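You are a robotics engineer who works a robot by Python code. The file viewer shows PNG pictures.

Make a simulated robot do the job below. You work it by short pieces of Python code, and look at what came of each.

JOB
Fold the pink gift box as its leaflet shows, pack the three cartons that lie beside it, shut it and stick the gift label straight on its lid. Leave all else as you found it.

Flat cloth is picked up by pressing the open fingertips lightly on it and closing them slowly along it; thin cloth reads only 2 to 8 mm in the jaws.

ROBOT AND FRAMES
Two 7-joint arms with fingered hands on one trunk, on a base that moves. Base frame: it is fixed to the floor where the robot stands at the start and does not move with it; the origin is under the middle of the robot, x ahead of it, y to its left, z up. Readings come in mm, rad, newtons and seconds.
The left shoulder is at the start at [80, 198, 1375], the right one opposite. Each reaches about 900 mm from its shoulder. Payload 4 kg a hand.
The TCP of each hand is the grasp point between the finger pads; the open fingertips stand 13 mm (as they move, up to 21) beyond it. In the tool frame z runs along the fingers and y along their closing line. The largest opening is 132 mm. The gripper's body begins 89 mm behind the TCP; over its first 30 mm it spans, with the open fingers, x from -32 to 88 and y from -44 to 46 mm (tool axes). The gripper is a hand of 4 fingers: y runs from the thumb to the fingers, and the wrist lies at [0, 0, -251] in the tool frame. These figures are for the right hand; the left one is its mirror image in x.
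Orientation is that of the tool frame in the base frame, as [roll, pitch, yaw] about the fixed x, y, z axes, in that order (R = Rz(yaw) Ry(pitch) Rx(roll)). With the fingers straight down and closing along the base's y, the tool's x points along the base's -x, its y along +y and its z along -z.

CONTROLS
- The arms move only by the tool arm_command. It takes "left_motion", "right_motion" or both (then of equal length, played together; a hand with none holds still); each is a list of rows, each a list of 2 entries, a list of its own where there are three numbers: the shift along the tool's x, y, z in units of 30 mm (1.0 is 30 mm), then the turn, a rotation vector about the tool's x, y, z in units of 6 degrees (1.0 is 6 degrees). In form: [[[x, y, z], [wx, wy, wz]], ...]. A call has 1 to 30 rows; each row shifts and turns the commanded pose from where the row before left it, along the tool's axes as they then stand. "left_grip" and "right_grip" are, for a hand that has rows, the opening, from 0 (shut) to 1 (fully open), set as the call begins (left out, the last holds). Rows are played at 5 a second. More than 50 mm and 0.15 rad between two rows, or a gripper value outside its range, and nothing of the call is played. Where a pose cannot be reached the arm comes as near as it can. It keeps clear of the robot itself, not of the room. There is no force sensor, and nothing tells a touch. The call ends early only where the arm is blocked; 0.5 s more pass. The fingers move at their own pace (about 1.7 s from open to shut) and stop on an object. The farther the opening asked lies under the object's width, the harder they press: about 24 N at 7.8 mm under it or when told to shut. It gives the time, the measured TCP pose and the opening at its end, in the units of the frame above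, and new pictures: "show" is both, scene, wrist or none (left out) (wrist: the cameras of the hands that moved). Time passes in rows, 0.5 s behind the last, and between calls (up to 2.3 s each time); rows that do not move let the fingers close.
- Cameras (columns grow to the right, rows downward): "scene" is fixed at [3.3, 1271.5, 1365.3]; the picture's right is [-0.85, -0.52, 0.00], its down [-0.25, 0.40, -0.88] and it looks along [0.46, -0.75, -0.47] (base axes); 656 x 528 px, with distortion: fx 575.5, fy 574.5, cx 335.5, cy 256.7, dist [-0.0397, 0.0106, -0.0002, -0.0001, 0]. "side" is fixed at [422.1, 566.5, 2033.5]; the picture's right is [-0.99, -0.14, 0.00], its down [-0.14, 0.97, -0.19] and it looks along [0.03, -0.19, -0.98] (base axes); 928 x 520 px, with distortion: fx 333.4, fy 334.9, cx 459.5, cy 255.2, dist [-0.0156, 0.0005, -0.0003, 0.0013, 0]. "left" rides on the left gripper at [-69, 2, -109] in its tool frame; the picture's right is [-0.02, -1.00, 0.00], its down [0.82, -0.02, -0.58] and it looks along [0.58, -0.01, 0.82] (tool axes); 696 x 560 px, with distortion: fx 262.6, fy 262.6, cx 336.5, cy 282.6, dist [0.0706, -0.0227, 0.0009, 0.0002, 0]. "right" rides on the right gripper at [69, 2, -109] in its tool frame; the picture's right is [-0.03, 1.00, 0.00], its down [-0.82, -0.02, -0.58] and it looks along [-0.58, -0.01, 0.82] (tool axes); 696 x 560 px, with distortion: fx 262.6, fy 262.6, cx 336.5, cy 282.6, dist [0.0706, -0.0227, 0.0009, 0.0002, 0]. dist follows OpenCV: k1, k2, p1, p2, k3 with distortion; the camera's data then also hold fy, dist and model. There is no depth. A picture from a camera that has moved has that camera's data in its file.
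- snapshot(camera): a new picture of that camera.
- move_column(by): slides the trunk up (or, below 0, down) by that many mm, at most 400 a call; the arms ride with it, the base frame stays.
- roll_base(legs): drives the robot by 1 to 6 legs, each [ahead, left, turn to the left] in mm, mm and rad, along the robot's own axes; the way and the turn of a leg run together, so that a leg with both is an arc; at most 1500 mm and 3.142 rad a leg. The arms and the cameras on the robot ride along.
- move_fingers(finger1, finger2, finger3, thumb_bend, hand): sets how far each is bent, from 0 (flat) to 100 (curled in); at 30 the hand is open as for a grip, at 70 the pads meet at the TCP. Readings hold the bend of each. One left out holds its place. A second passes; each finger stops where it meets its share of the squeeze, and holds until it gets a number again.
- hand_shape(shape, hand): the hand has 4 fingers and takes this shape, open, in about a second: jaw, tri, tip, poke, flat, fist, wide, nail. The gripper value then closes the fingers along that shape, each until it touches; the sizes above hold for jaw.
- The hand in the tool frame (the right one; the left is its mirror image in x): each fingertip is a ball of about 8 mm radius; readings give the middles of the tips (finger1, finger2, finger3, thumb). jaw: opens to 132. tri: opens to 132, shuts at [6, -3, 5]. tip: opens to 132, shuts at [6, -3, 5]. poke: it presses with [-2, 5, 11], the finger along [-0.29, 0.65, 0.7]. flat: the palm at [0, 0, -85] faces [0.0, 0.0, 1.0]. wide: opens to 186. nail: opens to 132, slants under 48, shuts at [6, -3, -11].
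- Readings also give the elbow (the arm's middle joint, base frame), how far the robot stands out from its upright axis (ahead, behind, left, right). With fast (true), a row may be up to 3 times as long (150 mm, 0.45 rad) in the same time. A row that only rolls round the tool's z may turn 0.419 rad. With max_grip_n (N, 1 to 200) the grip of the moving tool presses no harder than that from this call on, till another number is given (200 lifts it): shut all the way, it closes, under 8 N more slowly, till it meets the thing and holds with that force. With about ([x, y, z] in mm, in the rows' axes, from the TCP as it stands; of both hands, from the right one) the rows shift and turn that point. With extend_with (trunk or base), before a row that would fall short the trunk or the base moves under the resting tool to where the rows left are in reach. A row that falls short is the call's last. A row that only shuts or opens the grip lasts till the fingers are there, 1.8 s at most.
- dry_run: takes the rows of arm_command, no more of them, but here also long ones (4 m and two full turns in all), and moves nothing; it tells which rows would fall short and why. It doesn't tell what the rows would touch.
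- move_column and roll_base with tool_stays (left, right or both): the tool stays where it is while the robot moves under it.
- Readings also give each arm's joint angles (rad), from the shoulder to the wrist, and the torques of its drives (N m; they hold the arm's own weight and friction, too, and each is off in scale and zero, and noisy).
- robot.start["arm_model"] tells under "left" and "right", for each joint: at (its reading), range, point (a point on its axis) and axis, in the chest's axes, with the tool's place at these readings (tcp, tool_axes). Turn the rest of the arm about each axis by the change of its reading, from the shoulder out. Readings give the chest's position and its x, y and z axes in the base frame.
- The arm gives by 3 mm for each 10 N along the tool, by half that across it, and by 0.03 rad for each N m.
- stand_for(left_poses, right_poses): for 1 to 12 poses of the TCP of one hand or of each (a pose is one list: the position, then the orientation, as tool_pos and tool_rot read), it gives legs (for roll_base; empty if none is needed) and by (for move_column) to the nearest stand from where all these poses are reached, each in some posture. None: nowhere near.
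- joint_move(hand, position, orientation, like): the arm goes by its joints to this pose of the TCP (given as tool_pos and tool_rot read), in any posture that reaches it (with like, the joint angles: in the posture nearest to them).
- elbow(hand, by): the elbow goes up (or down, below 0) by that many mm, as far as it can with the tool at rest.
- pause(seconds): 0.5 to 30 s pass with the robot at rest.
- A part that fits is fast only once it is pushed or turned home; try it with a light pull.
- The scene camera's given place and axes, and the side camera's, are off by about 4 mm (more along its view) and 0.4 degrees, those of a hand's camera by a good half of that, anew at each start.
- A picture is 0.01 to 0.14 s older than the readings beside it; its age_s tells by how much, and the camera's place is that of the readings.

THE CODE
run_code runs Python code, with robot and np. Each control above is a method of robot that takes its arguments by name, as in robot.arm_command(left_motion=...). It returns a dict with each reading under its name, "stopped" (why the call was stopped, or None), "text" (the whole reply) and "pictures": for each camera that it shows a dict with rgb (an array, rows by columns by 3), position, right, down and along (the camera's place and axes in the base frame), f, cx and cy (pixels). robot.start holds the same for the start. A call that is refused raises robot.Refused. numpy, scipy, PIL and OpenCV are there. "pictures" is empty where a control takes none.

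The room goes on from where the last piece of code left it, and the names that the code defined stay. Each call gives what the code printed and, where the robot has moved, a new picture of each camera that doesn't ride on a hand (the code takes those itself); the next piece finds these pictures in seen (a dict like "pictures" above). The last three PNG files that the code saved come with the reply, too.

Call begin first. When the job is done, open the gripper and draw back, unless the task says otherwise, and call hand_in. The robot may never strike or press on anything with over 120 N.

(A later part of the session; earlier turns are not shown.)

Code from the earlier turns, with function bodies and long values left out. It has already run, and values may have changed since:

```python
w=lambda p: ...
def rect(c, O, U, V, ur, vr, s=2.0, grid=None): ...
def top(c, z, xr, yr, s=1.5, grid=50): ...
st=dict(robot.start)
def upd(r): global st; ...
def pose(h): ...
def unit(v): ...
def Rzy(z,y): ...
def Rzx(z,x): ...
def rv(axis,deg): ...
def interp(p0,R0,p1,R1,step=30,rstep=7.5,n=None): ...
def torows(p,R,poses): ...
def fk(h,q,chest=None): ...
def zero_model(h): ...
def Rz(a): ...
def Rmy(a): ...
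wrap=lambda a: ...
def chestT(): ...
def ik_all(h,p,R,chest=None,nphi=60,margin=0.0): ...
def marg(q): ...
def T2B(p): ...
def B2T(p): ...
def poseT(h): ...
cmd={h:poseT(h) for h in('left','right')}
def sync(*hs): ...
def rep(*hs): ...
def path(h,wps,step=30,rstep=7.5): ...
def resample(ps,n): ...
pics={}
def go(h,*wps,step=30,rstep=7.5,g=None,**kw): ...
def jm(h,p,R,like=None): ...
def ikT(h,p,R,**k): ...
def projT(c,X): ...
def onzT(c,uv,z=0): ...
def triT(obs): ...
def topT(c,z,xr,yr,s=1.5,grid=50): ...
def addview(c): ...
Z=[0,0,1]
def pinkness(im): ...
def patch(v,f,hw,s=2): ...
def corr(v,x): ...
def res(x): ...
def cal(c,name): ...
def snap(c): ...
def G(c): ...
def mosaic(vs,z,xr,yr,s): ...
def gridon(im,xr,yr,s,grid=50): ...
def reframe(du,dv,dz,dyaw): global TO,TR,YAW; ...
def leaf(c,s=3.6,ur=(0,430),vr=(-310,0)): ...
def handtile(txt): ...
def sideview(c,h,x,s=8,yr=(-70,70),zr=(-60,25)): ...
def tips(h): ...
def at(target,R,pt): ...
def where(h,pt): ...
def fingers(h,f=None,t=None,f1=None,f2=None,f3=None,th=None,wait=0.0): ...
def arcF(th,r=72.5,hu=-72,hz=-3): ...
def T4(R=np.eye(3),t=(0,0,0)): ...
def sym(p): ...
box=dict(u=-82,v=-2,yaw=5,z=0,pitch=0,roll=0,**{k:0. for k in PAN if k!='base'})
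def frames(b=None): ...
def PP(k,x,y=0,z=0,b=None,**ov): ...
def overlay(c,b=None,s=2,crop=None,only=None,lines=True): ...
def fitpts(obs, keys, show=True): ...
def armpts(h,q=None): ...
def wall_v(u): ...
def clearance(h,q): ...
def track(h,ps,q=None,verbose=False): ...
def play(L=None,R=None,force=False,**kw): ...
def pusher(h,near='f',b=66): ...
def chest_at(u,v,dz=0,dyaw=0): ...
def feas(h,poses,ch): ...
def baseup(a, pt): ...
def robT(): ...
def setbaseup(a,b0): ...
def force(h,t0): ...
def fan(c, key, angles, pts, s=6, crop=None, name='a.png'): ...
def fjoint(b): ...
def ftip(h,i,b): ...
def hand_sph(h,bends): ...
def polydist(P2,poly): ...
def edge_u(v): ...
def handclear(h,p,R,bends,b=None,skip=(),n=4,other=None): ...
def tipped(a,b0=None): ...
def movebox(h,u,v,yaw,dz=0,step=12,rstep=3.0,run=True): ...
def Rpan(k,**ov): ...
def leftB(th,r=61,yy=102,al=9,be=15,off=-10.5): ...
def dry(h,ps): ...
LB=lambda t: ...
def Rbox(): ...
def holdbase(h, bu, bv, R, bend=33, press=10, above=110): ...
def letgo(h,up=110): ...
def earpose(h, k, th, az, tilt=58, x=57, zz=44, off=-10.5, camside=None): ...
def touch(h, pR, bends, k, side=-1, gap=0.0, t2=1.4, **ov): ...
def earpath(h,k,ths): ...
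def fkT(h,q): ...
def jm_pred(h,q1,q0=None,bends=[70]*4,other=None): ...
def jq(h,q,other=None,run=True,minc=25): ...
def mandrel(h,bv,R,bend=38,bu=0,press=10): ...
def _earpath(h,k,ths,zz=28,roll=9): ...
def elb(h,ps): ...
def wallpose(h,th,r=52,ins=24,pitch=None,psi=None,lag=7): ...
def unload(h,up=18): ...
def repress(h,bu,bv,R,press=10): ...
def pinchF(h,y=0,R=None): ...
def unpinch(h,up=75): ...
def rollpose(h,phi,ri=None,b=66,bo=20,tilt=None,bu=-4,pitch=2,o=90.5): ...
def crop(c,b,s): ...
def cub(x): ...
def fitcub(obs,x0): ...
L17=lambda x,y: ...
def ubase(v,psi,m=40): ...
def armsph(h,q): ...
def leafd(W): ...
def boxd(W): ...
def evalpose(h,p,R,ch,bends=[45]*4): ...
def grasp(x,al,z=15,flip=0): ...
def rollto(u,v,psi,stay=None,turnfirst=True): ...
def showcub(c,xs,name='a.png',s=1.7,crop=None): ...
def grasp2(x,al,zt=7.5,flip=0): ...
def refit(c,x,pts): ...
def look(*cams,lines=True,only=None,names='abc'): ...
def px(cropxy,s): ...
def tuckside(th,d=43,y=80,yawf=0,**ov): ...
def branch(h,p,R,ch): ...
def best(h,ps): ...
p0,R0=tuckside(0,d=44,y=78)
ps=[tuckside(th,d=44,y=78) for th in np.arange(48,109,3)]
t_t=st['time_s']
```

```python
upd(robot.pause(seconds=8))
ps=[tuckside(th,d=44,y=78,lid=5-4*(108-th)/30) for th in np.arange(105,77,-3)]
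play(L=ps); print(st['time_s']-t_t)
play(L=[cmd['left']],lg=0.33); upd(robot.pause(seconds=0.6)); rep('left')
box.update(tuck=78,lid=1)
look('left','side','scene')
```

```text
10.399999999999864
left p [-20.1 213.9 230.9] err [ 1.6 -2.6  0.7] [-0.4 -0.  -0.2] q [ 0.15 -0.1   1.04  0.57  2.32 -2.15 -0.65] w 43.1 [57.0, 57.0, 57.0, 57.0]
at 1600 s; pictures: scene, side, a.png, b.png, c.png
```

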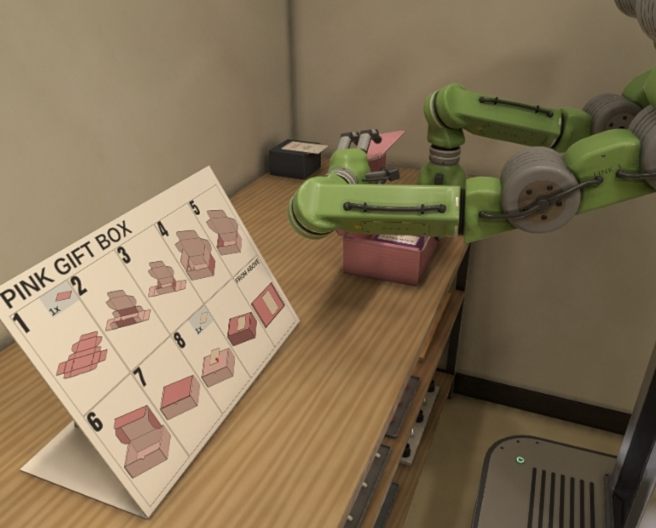

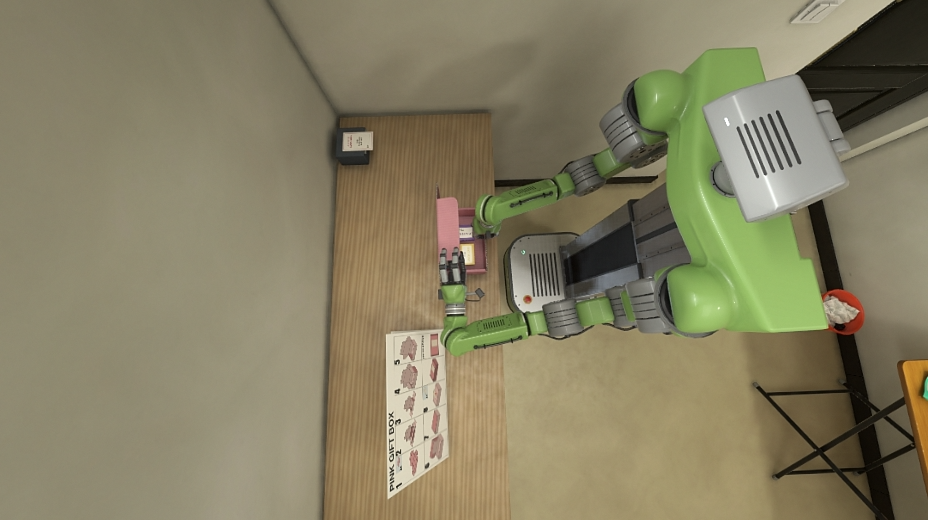

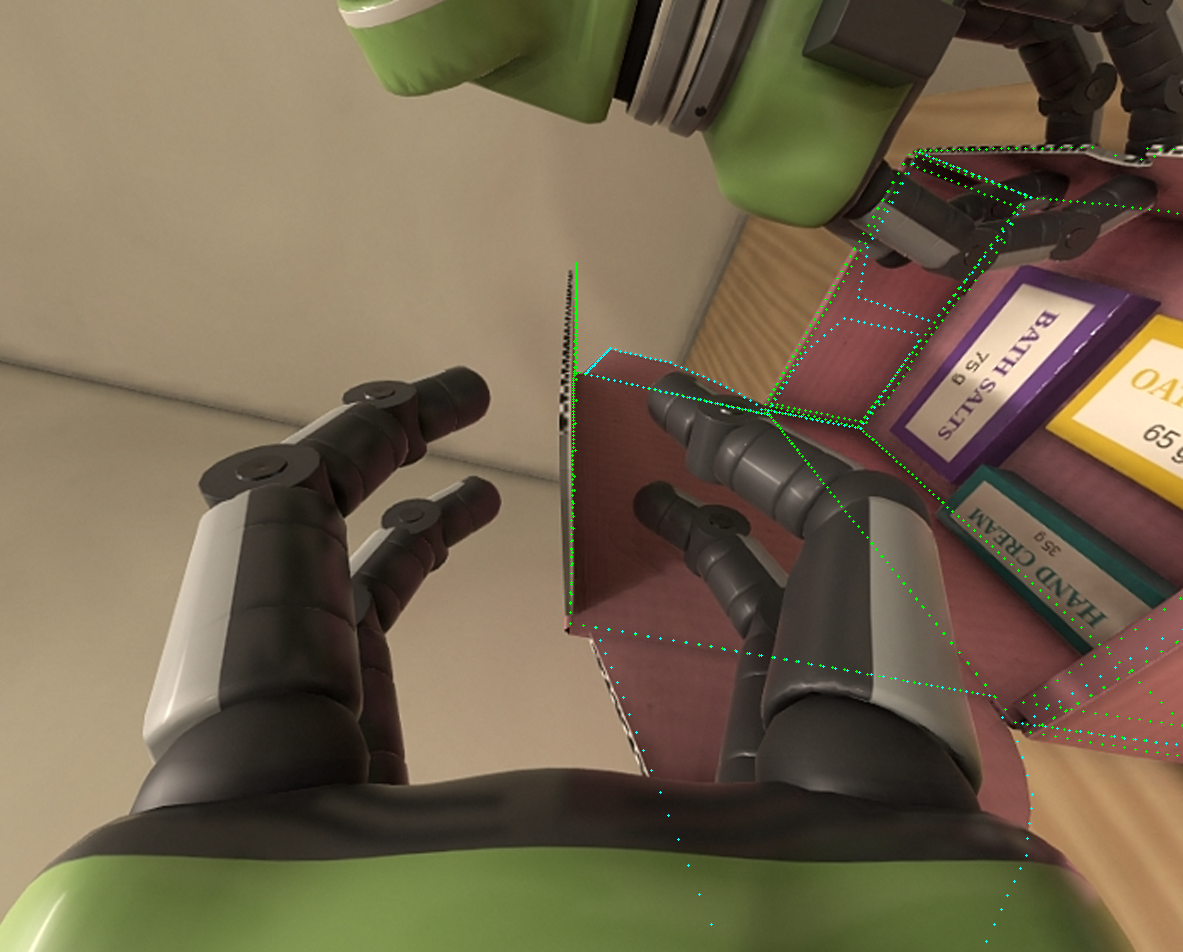

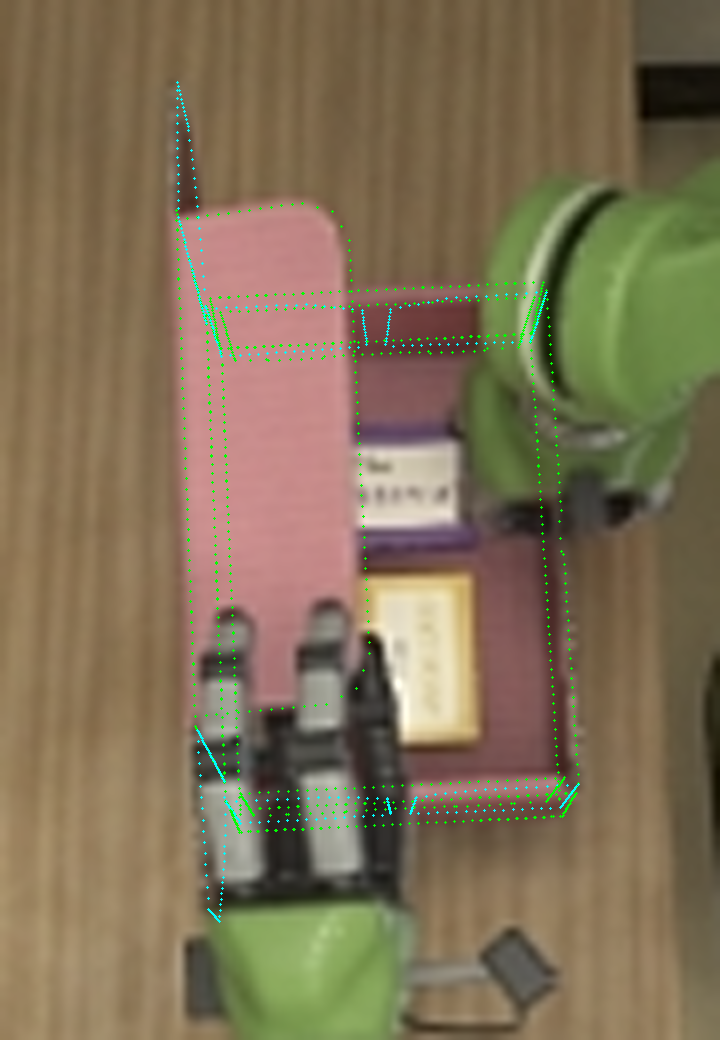

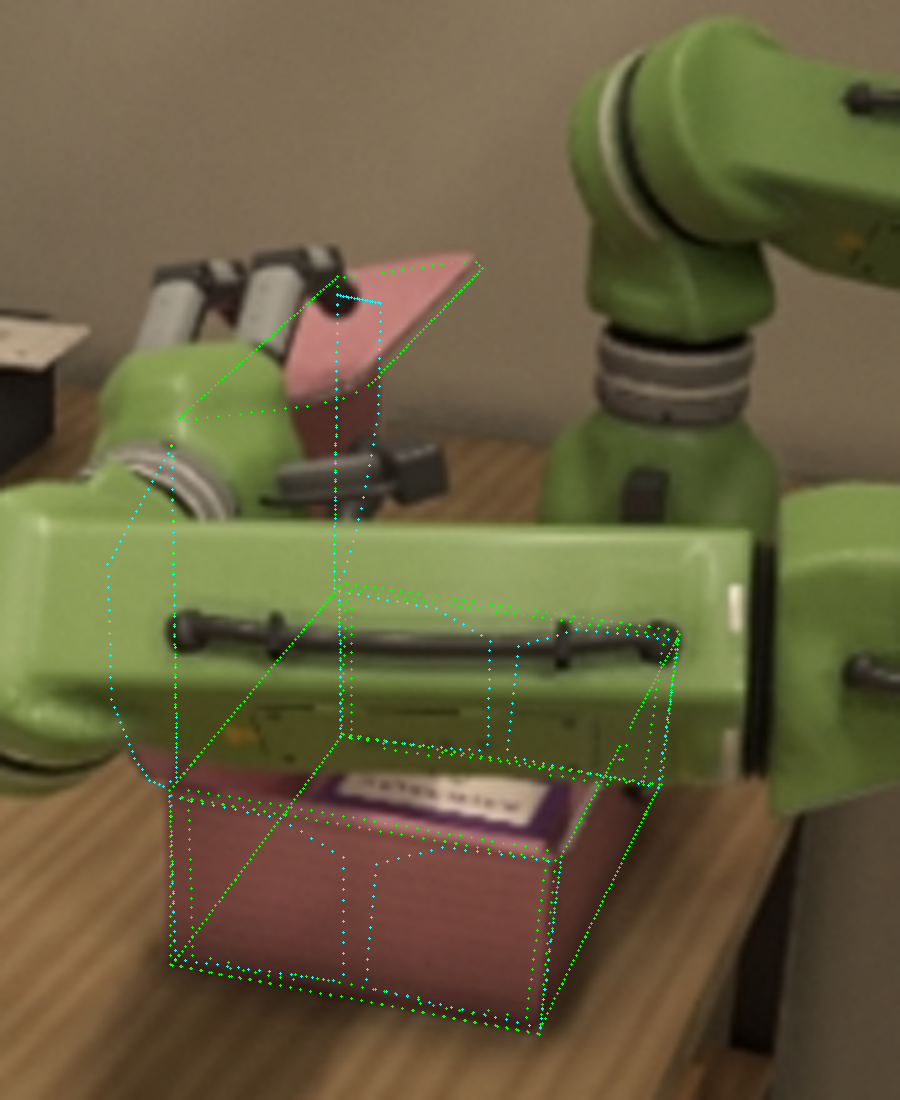

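```python
box.update(tuck=77,lid=0.3)
def dustpose(h,al,beta=None,t=30,x=55,y=66,gap=0,**ov):
    k='dL' if h=='left' else 'dR'; s=1 if h=='left' else -1
    if beta is None: beta=np.interp(al,[0,50,110],[0,5,38])
    A=Rbox()@rv(Z,s*beta); tt=np.radians(t)
    z=A@np.array([0,-s*np.cos(tt),-np.sin(tt)])
    R=Rzx(z,A@np.array([s*1.,0,0]))
    tgt=PP(k,x,-s*y,-9.4-gap,**{k:al},**ov)
    return at(tgt,R,[-s*18,0,5])
for al in (0,20,45,70,90,108):
    b=dict(box); b['dL']=al; p,R=dustpose('left',al)
    print(al,p.round(),handclear('left',p,R,[70]*4,b=b,other=(*cmd['right'],[70]*4)),evalpose('left',p,R,chestT()) if 0 else '', best('left',[(p,R)]))
pA,RA=dustpose('left',0,gap=12)
pc,Rc=cmd['left']
ps=path('left',[(pc+[0,125,5],Rc),(pA+[0,50,45],RA),(pA+[0,40,10],RA),(pA,RA)],20,6)
print(len(ps),track('left',ps),best('left',ps))
print([handclear('left',p,R,[57 if i<7 else 70]*4,n=1)[0] for i,(p,R) in enumerate(ps)])
def leafclr(h,ps):
    q=np.array(st[h+'_joint angles']); out=[]
    for p,R in ps:
        Q=ikT(h,p,R,nphi=30,margin=-0.02)
        if not len(Q): out.append(None); continue
        q=Q[np.argmin(np.linalg.norm(Q-q,axis=1))]; S=armsph(h,q); out.append((round((leafd(S[:,:3])-S[:,3]).min()),round((boxd(S[:,:3])-S[:,3]).min())))
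    return out
print(leafclr('left',ps))
```

```text
0 [ 48. 296. 143.] [(-4, 'dL', 'f0l1'), (43, 'lid', 'tip0'), (66, 'oL', 'tip3'), (67, 'sL', 'tip3')]  [0.58]
20 [ 28. 297. 144.] [(-2, 'dL', 'f0l2'), (43, 'lid', 'tip0'), (66, 'oL', 'tip3'), (66, 'sL', 'tip3')]  [0.61]
45 [  6. 289. 145.] [(-3, 'dL', 'tip0'), (35, 'lid', 'tip1'), (61, 'oL', 'tip3'), (61, 'sL', 'tip3')]  [0.68]
70 [-12. 274. 145.] [(-4, 'dL', 'tip0'), (28, 'lid', 'tip1'), (50, 'tuck', 'f0l1'), (53, 'sL', 'f3l2')]  [0.81]
90 [-21. 259. 145.] [(-4, 'dL', 'tip0'), (23, 'lid', 'tip1'), (38, 'tuck', 'f0l1'), (47, 'oL', 'f3l2')]  [0.82]
108 [-23. 244. 145.] [(-4, 'dL', 'tip0'), (18, 'lid', 'tip1'), (29, 'tuck', 'f0l1'), (43, 'sL', 'f3l1')]  [0.68]
18 ({'side': 725, 'back': 324, 'table': 167, 'leaf': 131}, array([ 0.22,  0.44,  0.45,  0.72,  1.84, -2.24, -0.85])) [0.51, 0.47, 0.42, 0.38, 0.32, 0.3, 0.22, 0.24, 0.27, 0.33, 0.33, 0.38, 0.45, 0.47, 0.48, 0.52, 0.55, 0.59]
[(18, 'tuck', 'tip0'), (23, 'tuck', 'tip1'), (25, 'dL', 'tip2'), (26, 'dL', 'tip2'), (26, 'dL', 'f2l2'), (30, 'dL', 'tip2'), (40, 'dL', 'tip2'), (36, 'dL', 'tip2'), (31, 'dL', 'tip2'), (32, 'dL', 'tip2'), (31, 'dL', 'tip0'), (27, 'dL', 'tip0'), (30, 'dL', 'tip0'), (26, 'dL', 'tip0'), (22, 'dL', 'tip0'), (13, 'dL', 'f0l2'), (9, 'dL', 'f0l1'), (8, 'dL', 'f0l1')]
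[(95, 81), (95, 97), (96, 114), (96, 131), (97, 148), (97, 165), (97, 182), (90, 182), (84, 181), (79, 180), (74, 180), (69, 178), (63, 176), (55, 165), (46, 155), (44, 142), (43, 128), (41, 115)]
at 1600 s; pictures: none, as the robot has not moved
```

```python
def dustT(h,al,gap=0,**kw):
    k='dL' if h=='left' else 'dR'; ov={q:kw[q] for q in kw if q=='lid'}
    return touch(h,dustpose(h,al,**kw),[70]*4,k,side=-1,gap=gap,**{k:al},**ov)
go('left',(pc+[0,125,5],Rc),step=20)
pA,RA=dustT('left',0,gap=10)
go('left',(pA+[0,50,45],RA),(pA+[0,40,10],RA),(pA,RA),step=18,rstep=6,g=0); rep()
look('left','side','scene')
```

```text
left p [ 62.8 294.5 143.2] err [ 1.9 -1.9  0.7] [-0.3  0.2  0. ] q [ 0.22  0.42  0.55  0.57  1.8  -2.18 -0.94] w 0.0 [71.0, 72.0, 71.0, 70.0]
right p [-137.5  105.8   53.3] err [0.7 0.8 3.3] [ 0.2 -0.4  0.4] q [-0.31 -0.7   1.37  1.04  0.73 -2.12 -2.11] w 1.1 [71.0, 72.0, 70.0, 69.0]
at 1606 s; pictures: scene, side, a.png, b.png, c.png
```

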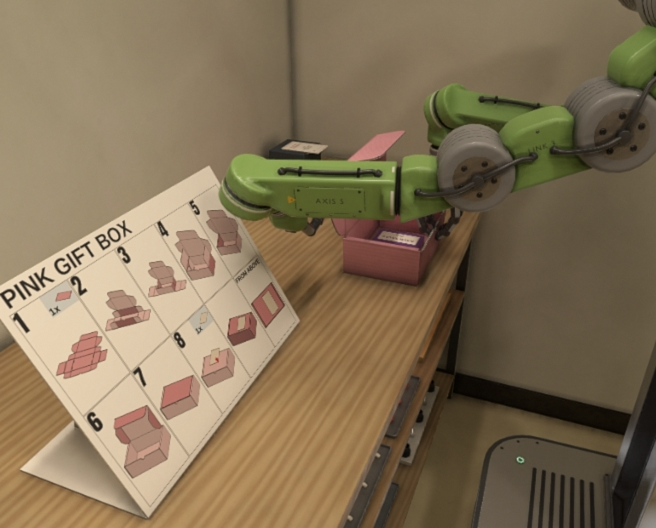

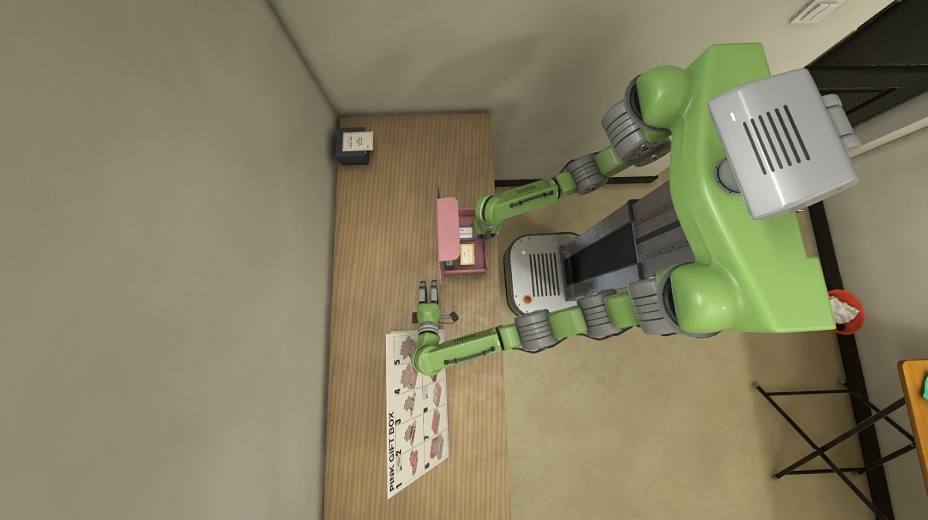

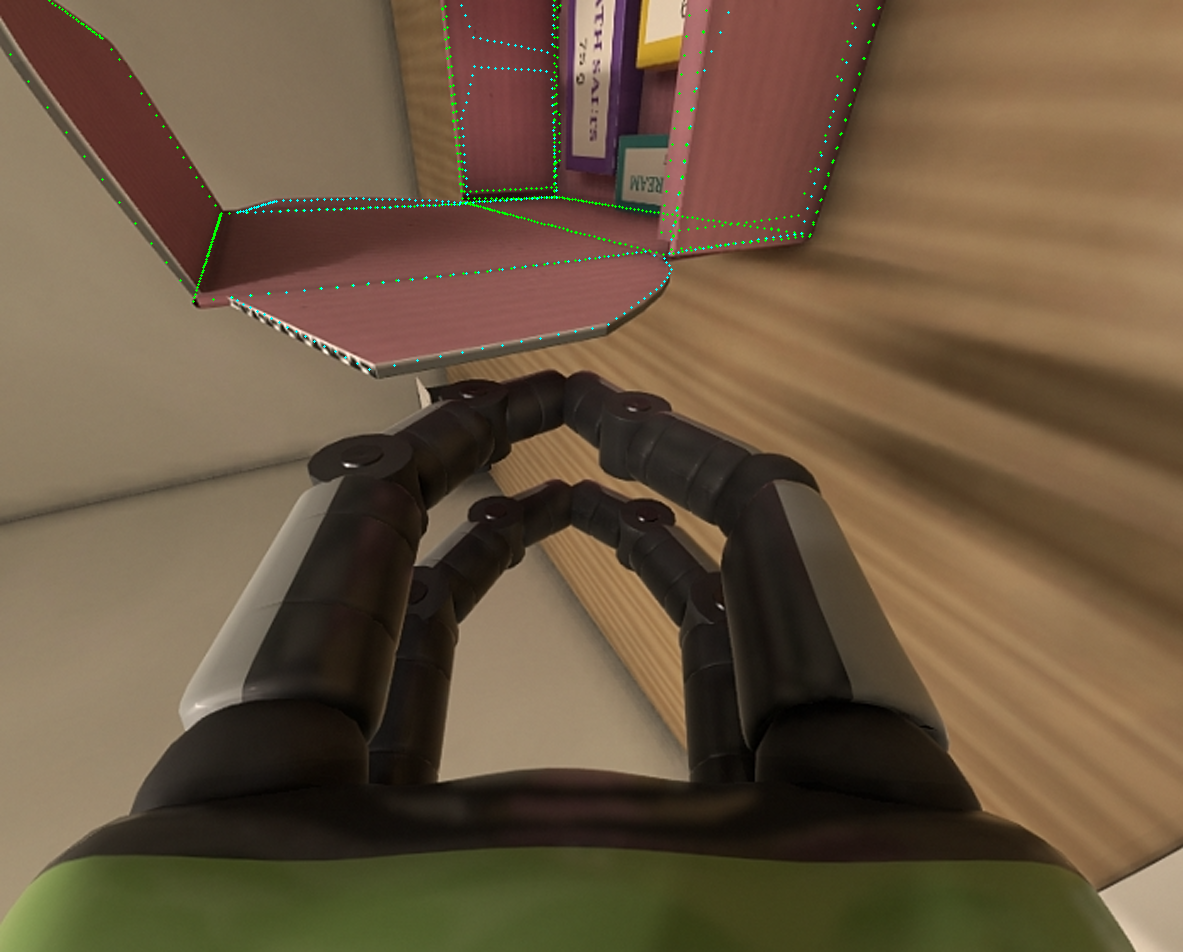

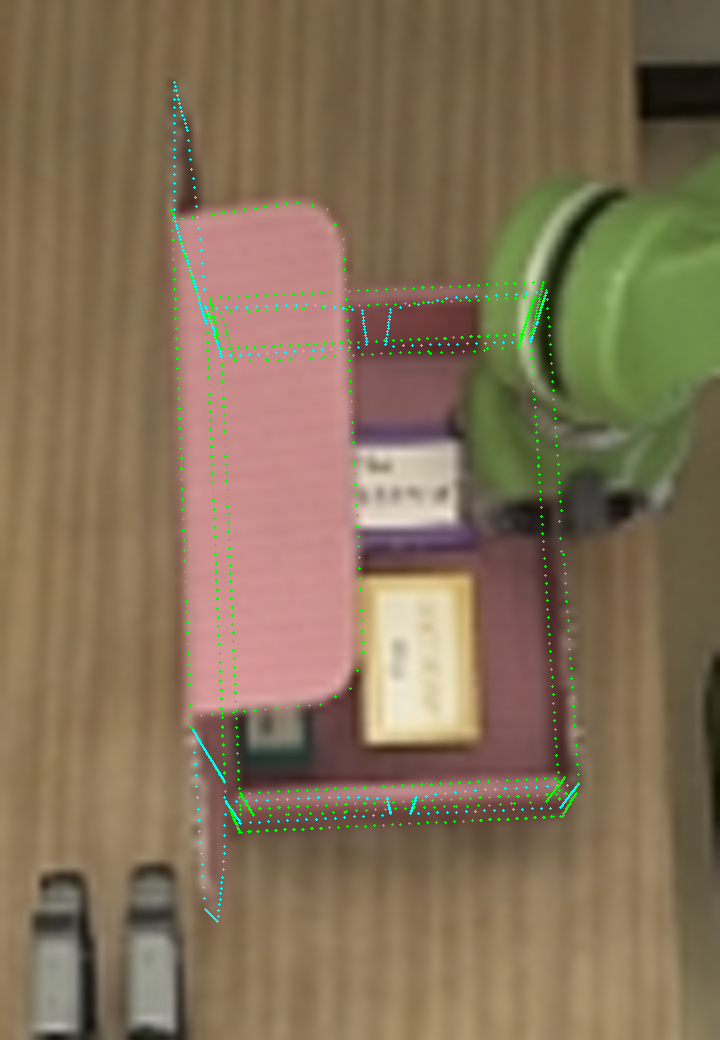

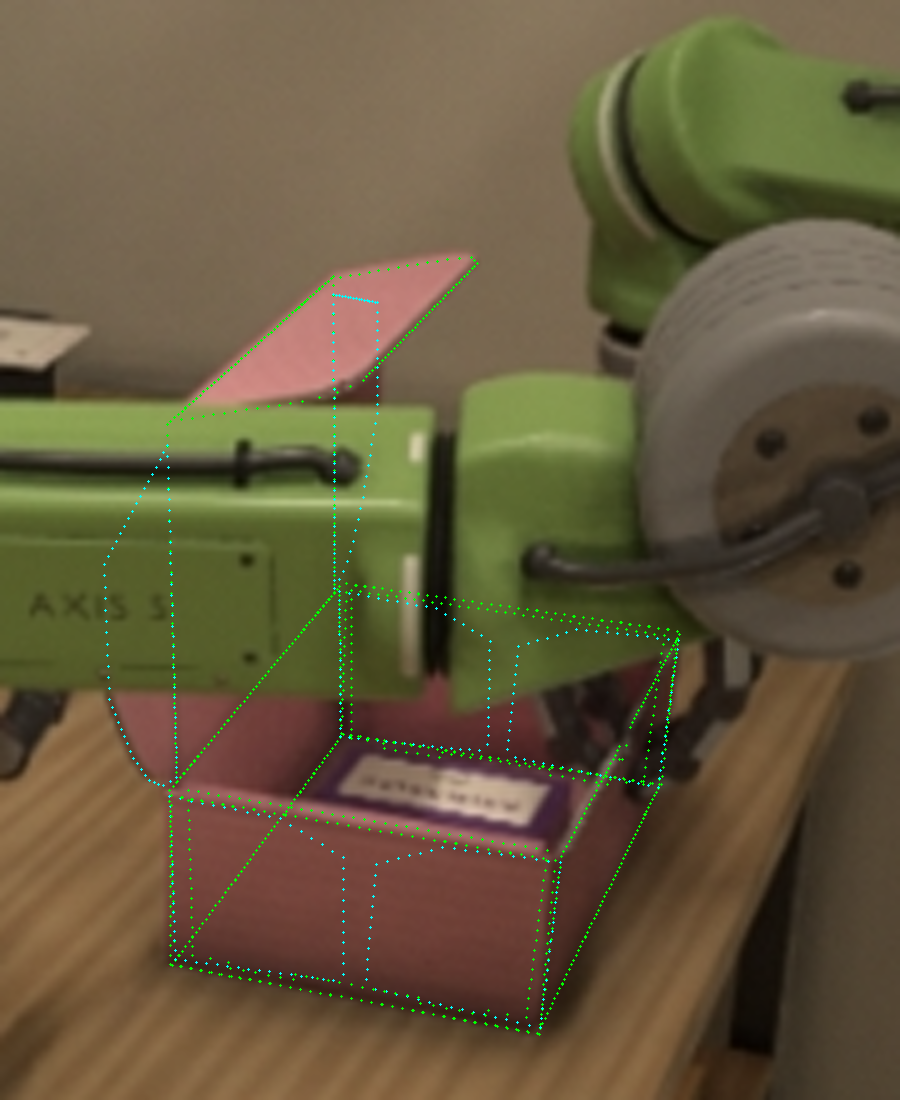

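```python
lean=lambda a: float(np.interp(a,[0,22,60,90,110],[0.3,8,5,2,1]))
ps=[dustT('left',0,gap=4)]+[dustT('left',a,lid=lean(a)) for a in np.arange(0,56,5)]
play(L=ps); rep()
box.update(dL=55,lid=lean(55))
look('left','side','scene')
```

```text
left p [ -6.5 285.7 141.6] err [-0.1  0.1  0.2] [ 0.1 -0.2 -0.1] q [ 0.24 -0.09  0.84  0.92  1.78 -2.12 -0.81] w 0.0 [71.0, 72.0, 71.0, 70.0]
right p [-138.7  105.    53.5] err [-0.5  0.   3.5] [ 0.2 -0.4  0.4] q [-0.31 -0.69  1.36  1.04  0.72 -2.1  -2.12] w 1.1 [71.0, 72.0, 70.0, 69.0]
at 1609 s; pictures: scene, side, a.png, b.png, c.png
```

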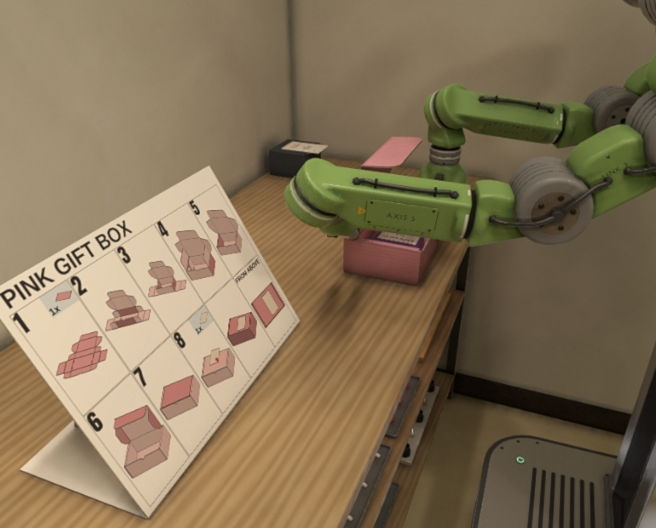

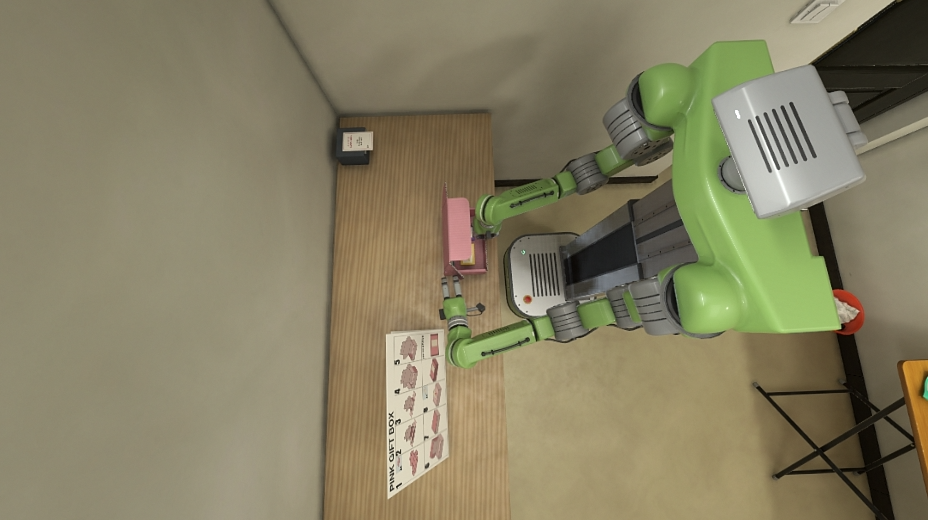

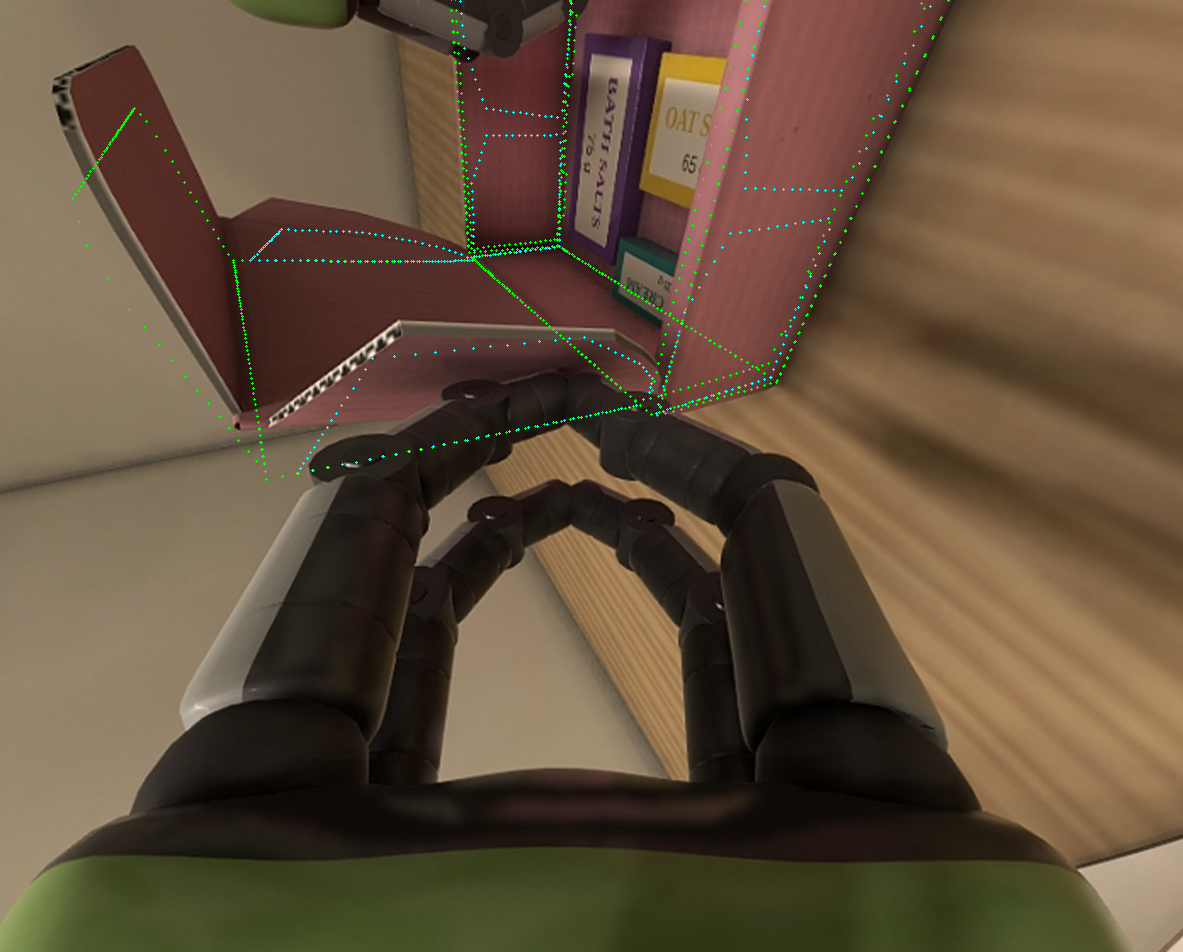

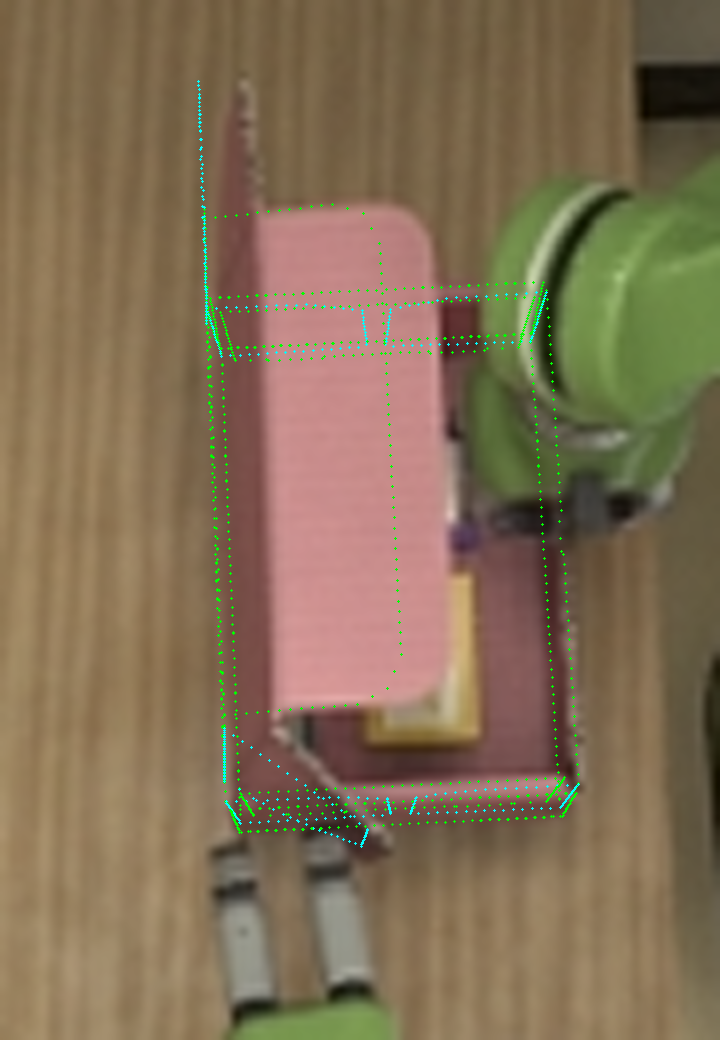

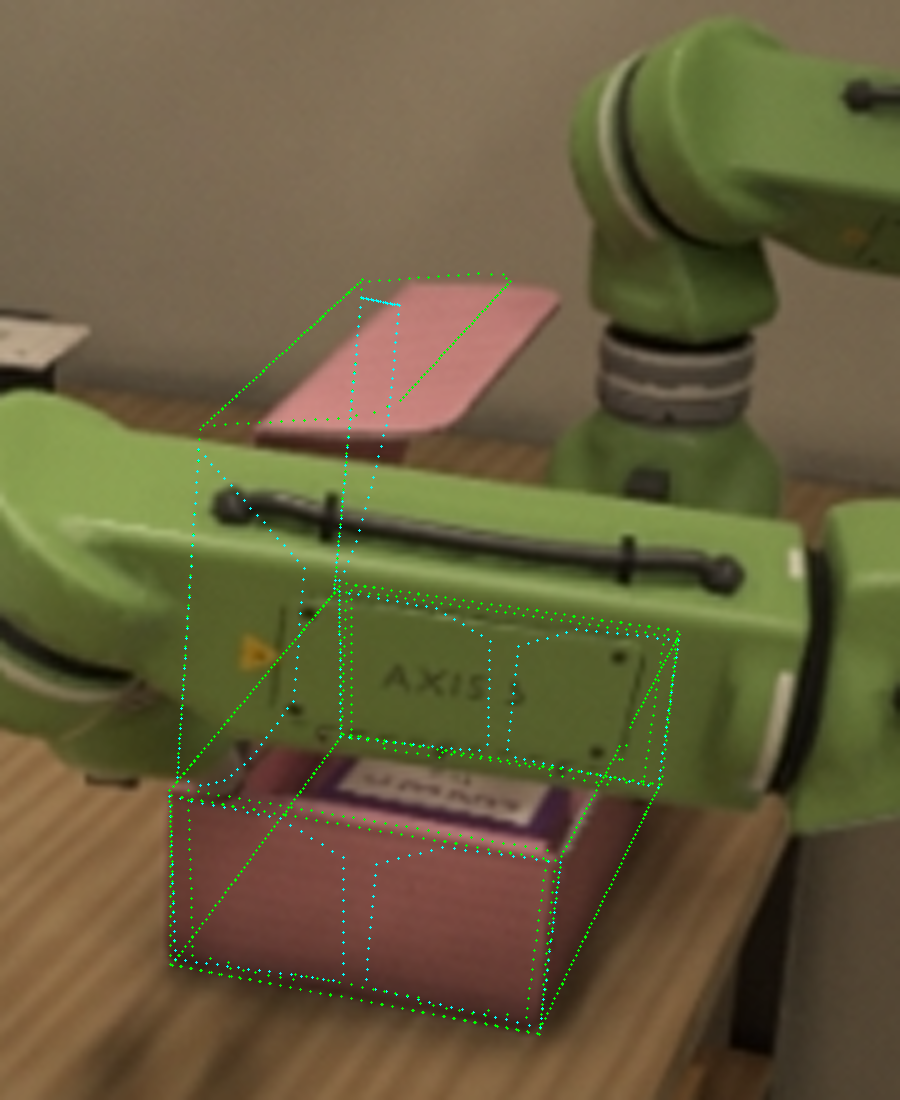

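```python
c=pics['left']
fitpts([(c,'tuck',(0,100),L17(237,427)),(c,'dL',(67,-115),L17(400,325)),(c,'dL',(67,-63),L17(613,333)),(c,'dR',(67,115),L17(272,198))],['lid','dL'])
def tipin(h,k):
    p,R=poseT(h); M=frames()[k]; s=1 if h=='left' else -1
    return [((p+R@np.array([-s*18,y,5])-M[:3,3])@M[:3,:3]).round(1) for y in(-8,8)]
print(tipin('left','dL'))
```

```text
{'lid': 11.9, 'dL': 49.5} [ 7.9 -0.2  3.7 -0.5  1.6 -0.9  2.5  5.6]
[array([ 54. , -63.3, -13.9]), array([ 46.3, -76.8,  -9.9])]
at 1609 s; pictures: none, as the robot has not moved
```

```python
lean2=lambda a: float(np.interp(a,[55,90,110],[8,6,5]))
ps=[dustT('left',a,lid=lean2(a)) for a in np.arange(58,106,4.7)]
play(L=ps); rep(); t_d=st['time_s']
box.update(dL=105,lid=5)
look('left','side','scene')
```

```text
left p [-29.3 249.2 141.7] err [ 0.7 -0.8  1.1] [-0.1  0.  -0.2] q [ 0.1  -0.57  0.9   1.41  1.35 -1.46 -0.72] w 0.0 [71.0, 72.0, 71.0, 70.0]
right p [-138.2  104.9   53.5] err [ 0.  -0.1  3.5] [ 0.2 -0.4  0.4] q [-0.3  -0.69  1.36  1.04  0.72 -2.1  -2.12] w 1.2 [71.0, 72.0, 70.0, 69.0]
at 1611 s; pictures: scene, side, a.png, b.png, c.png
```

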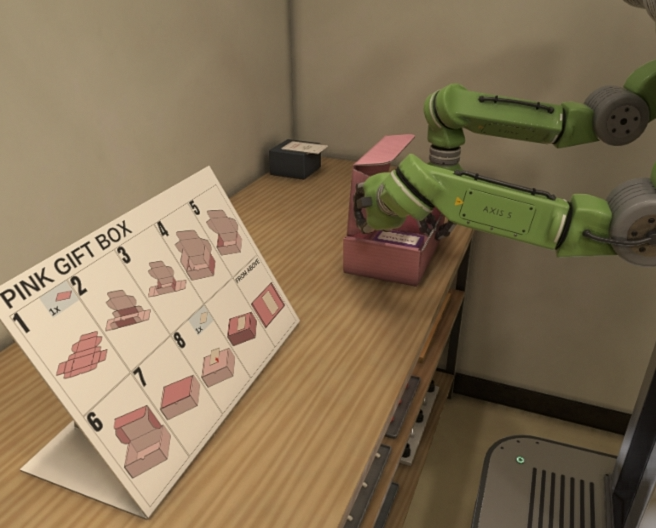

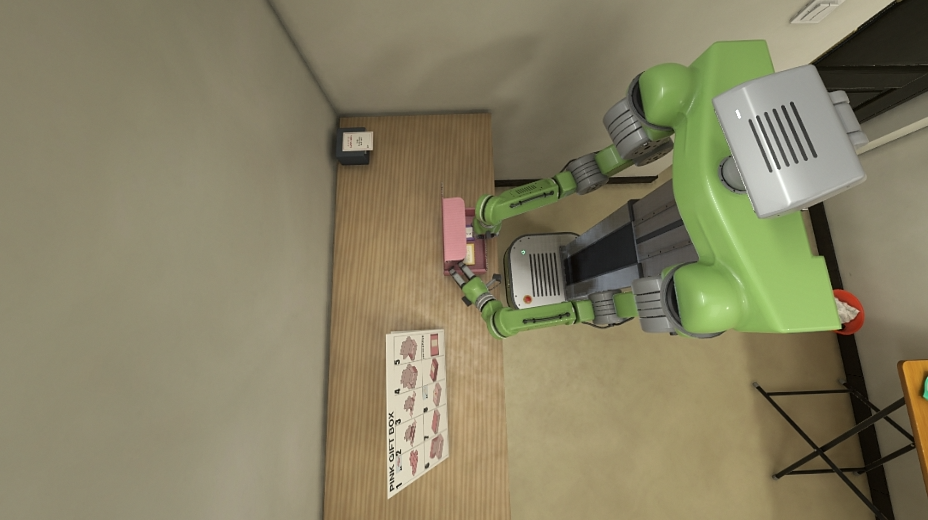

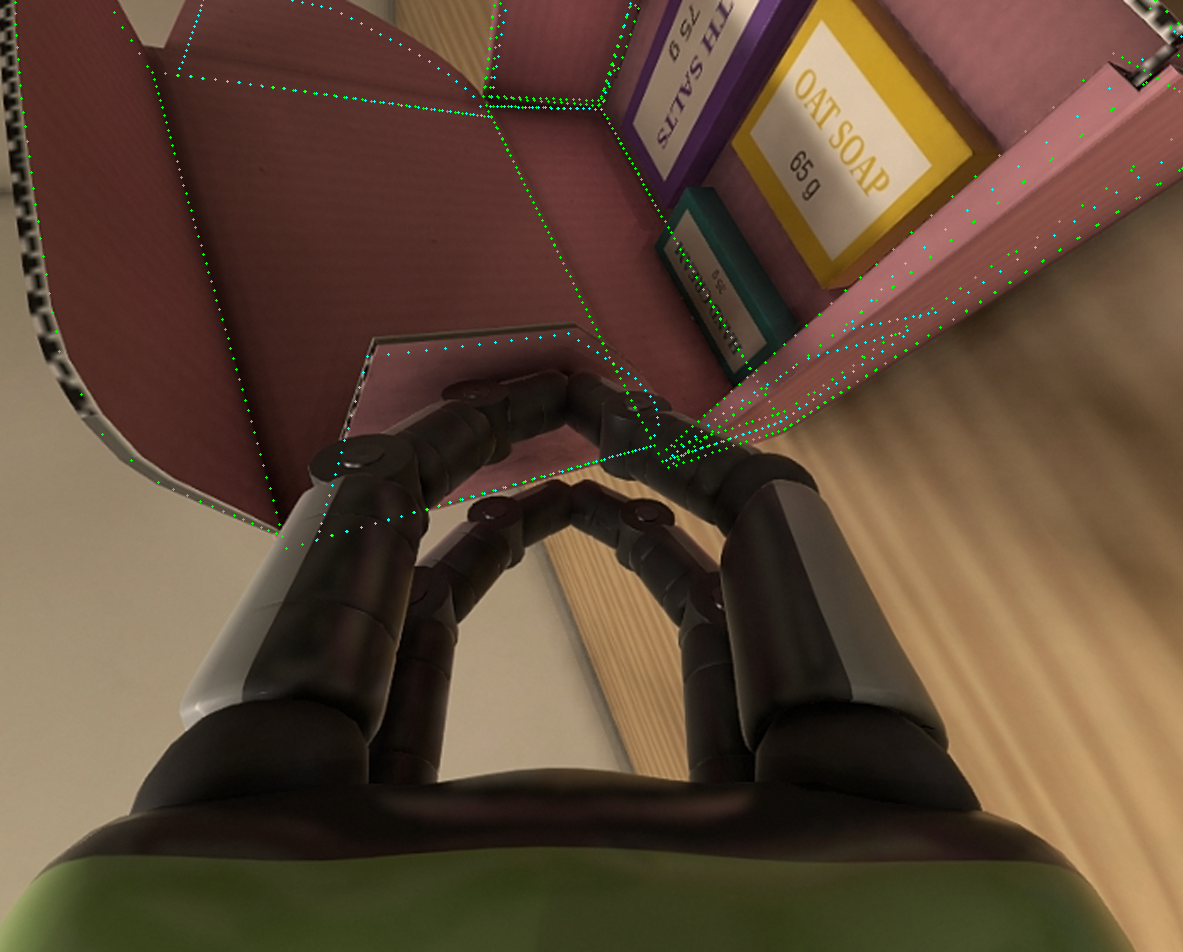

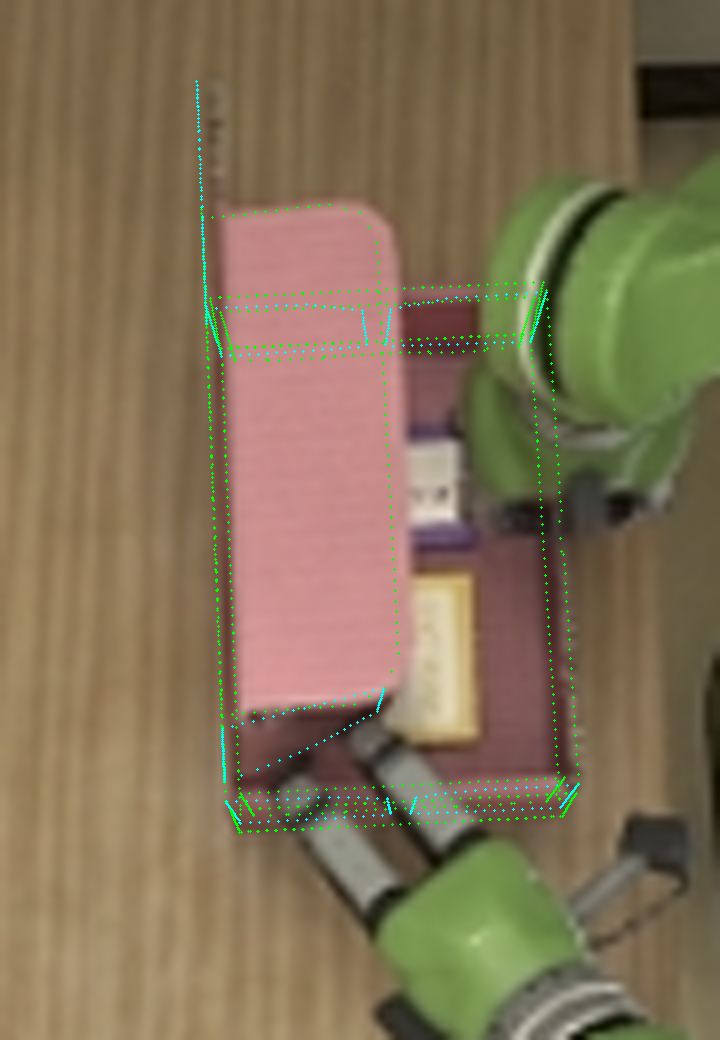

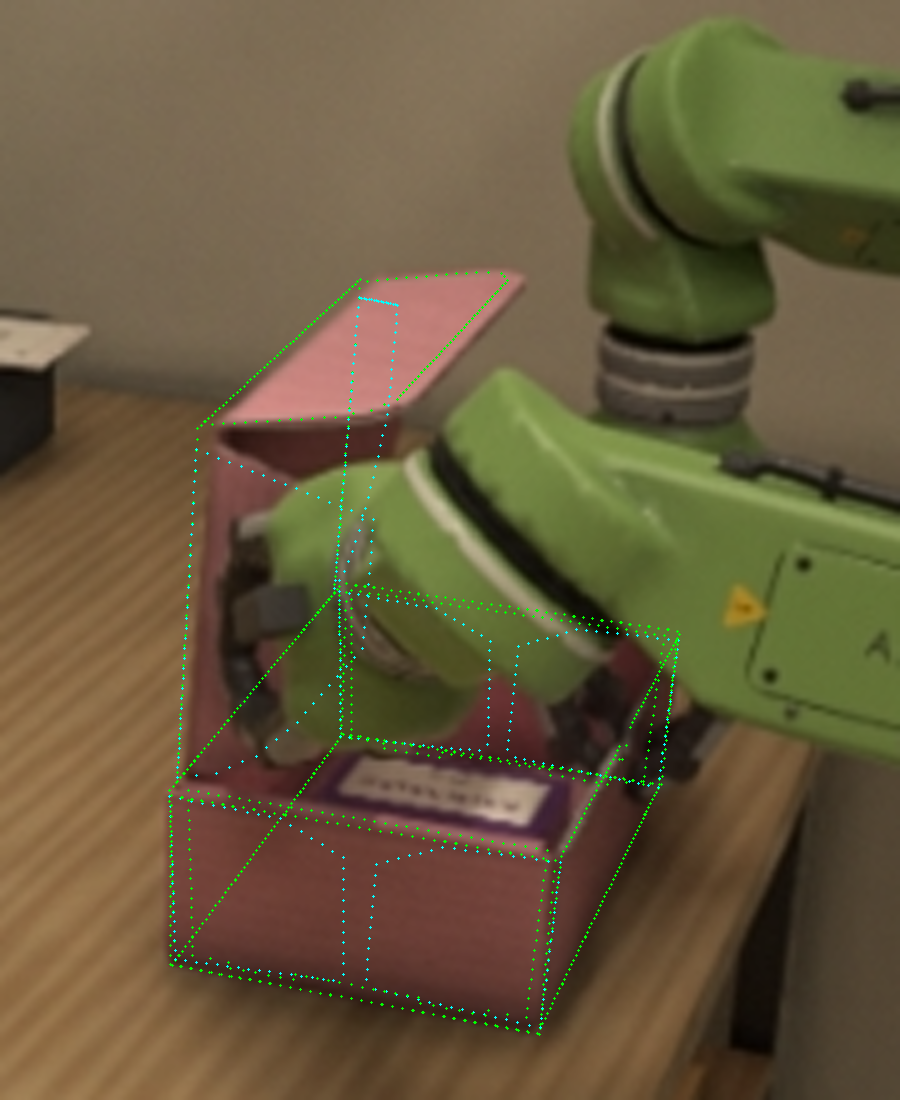

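```python
upd(robot.pause(seconds=20))
ps=[dustT('left',a,lid=4,beta=34) for a in np.arange(100,74,-5)]
p,R=ps[-1]; ps+=interp(p,R,p+[-5,20,5],R,8,5,None)
play(L=ps); upd(robot.pause(seconds=1)); rep('left')
box.update(dL=82,lid=4)
look('left','side','scene')
```

```text
left p [-26.1 296.3 148.9] err [ 0.6 -0.7  1.8] [-0.3 -0.   0.1] q [ 0.25 -0.53  0.92  1.36  1.48 -1.65 -0.74] w 0.0 [71.0, 72.0, 71.0, 70.0]
at 1634 s; pictures: scene, side, a.png, b.png, c.png
```

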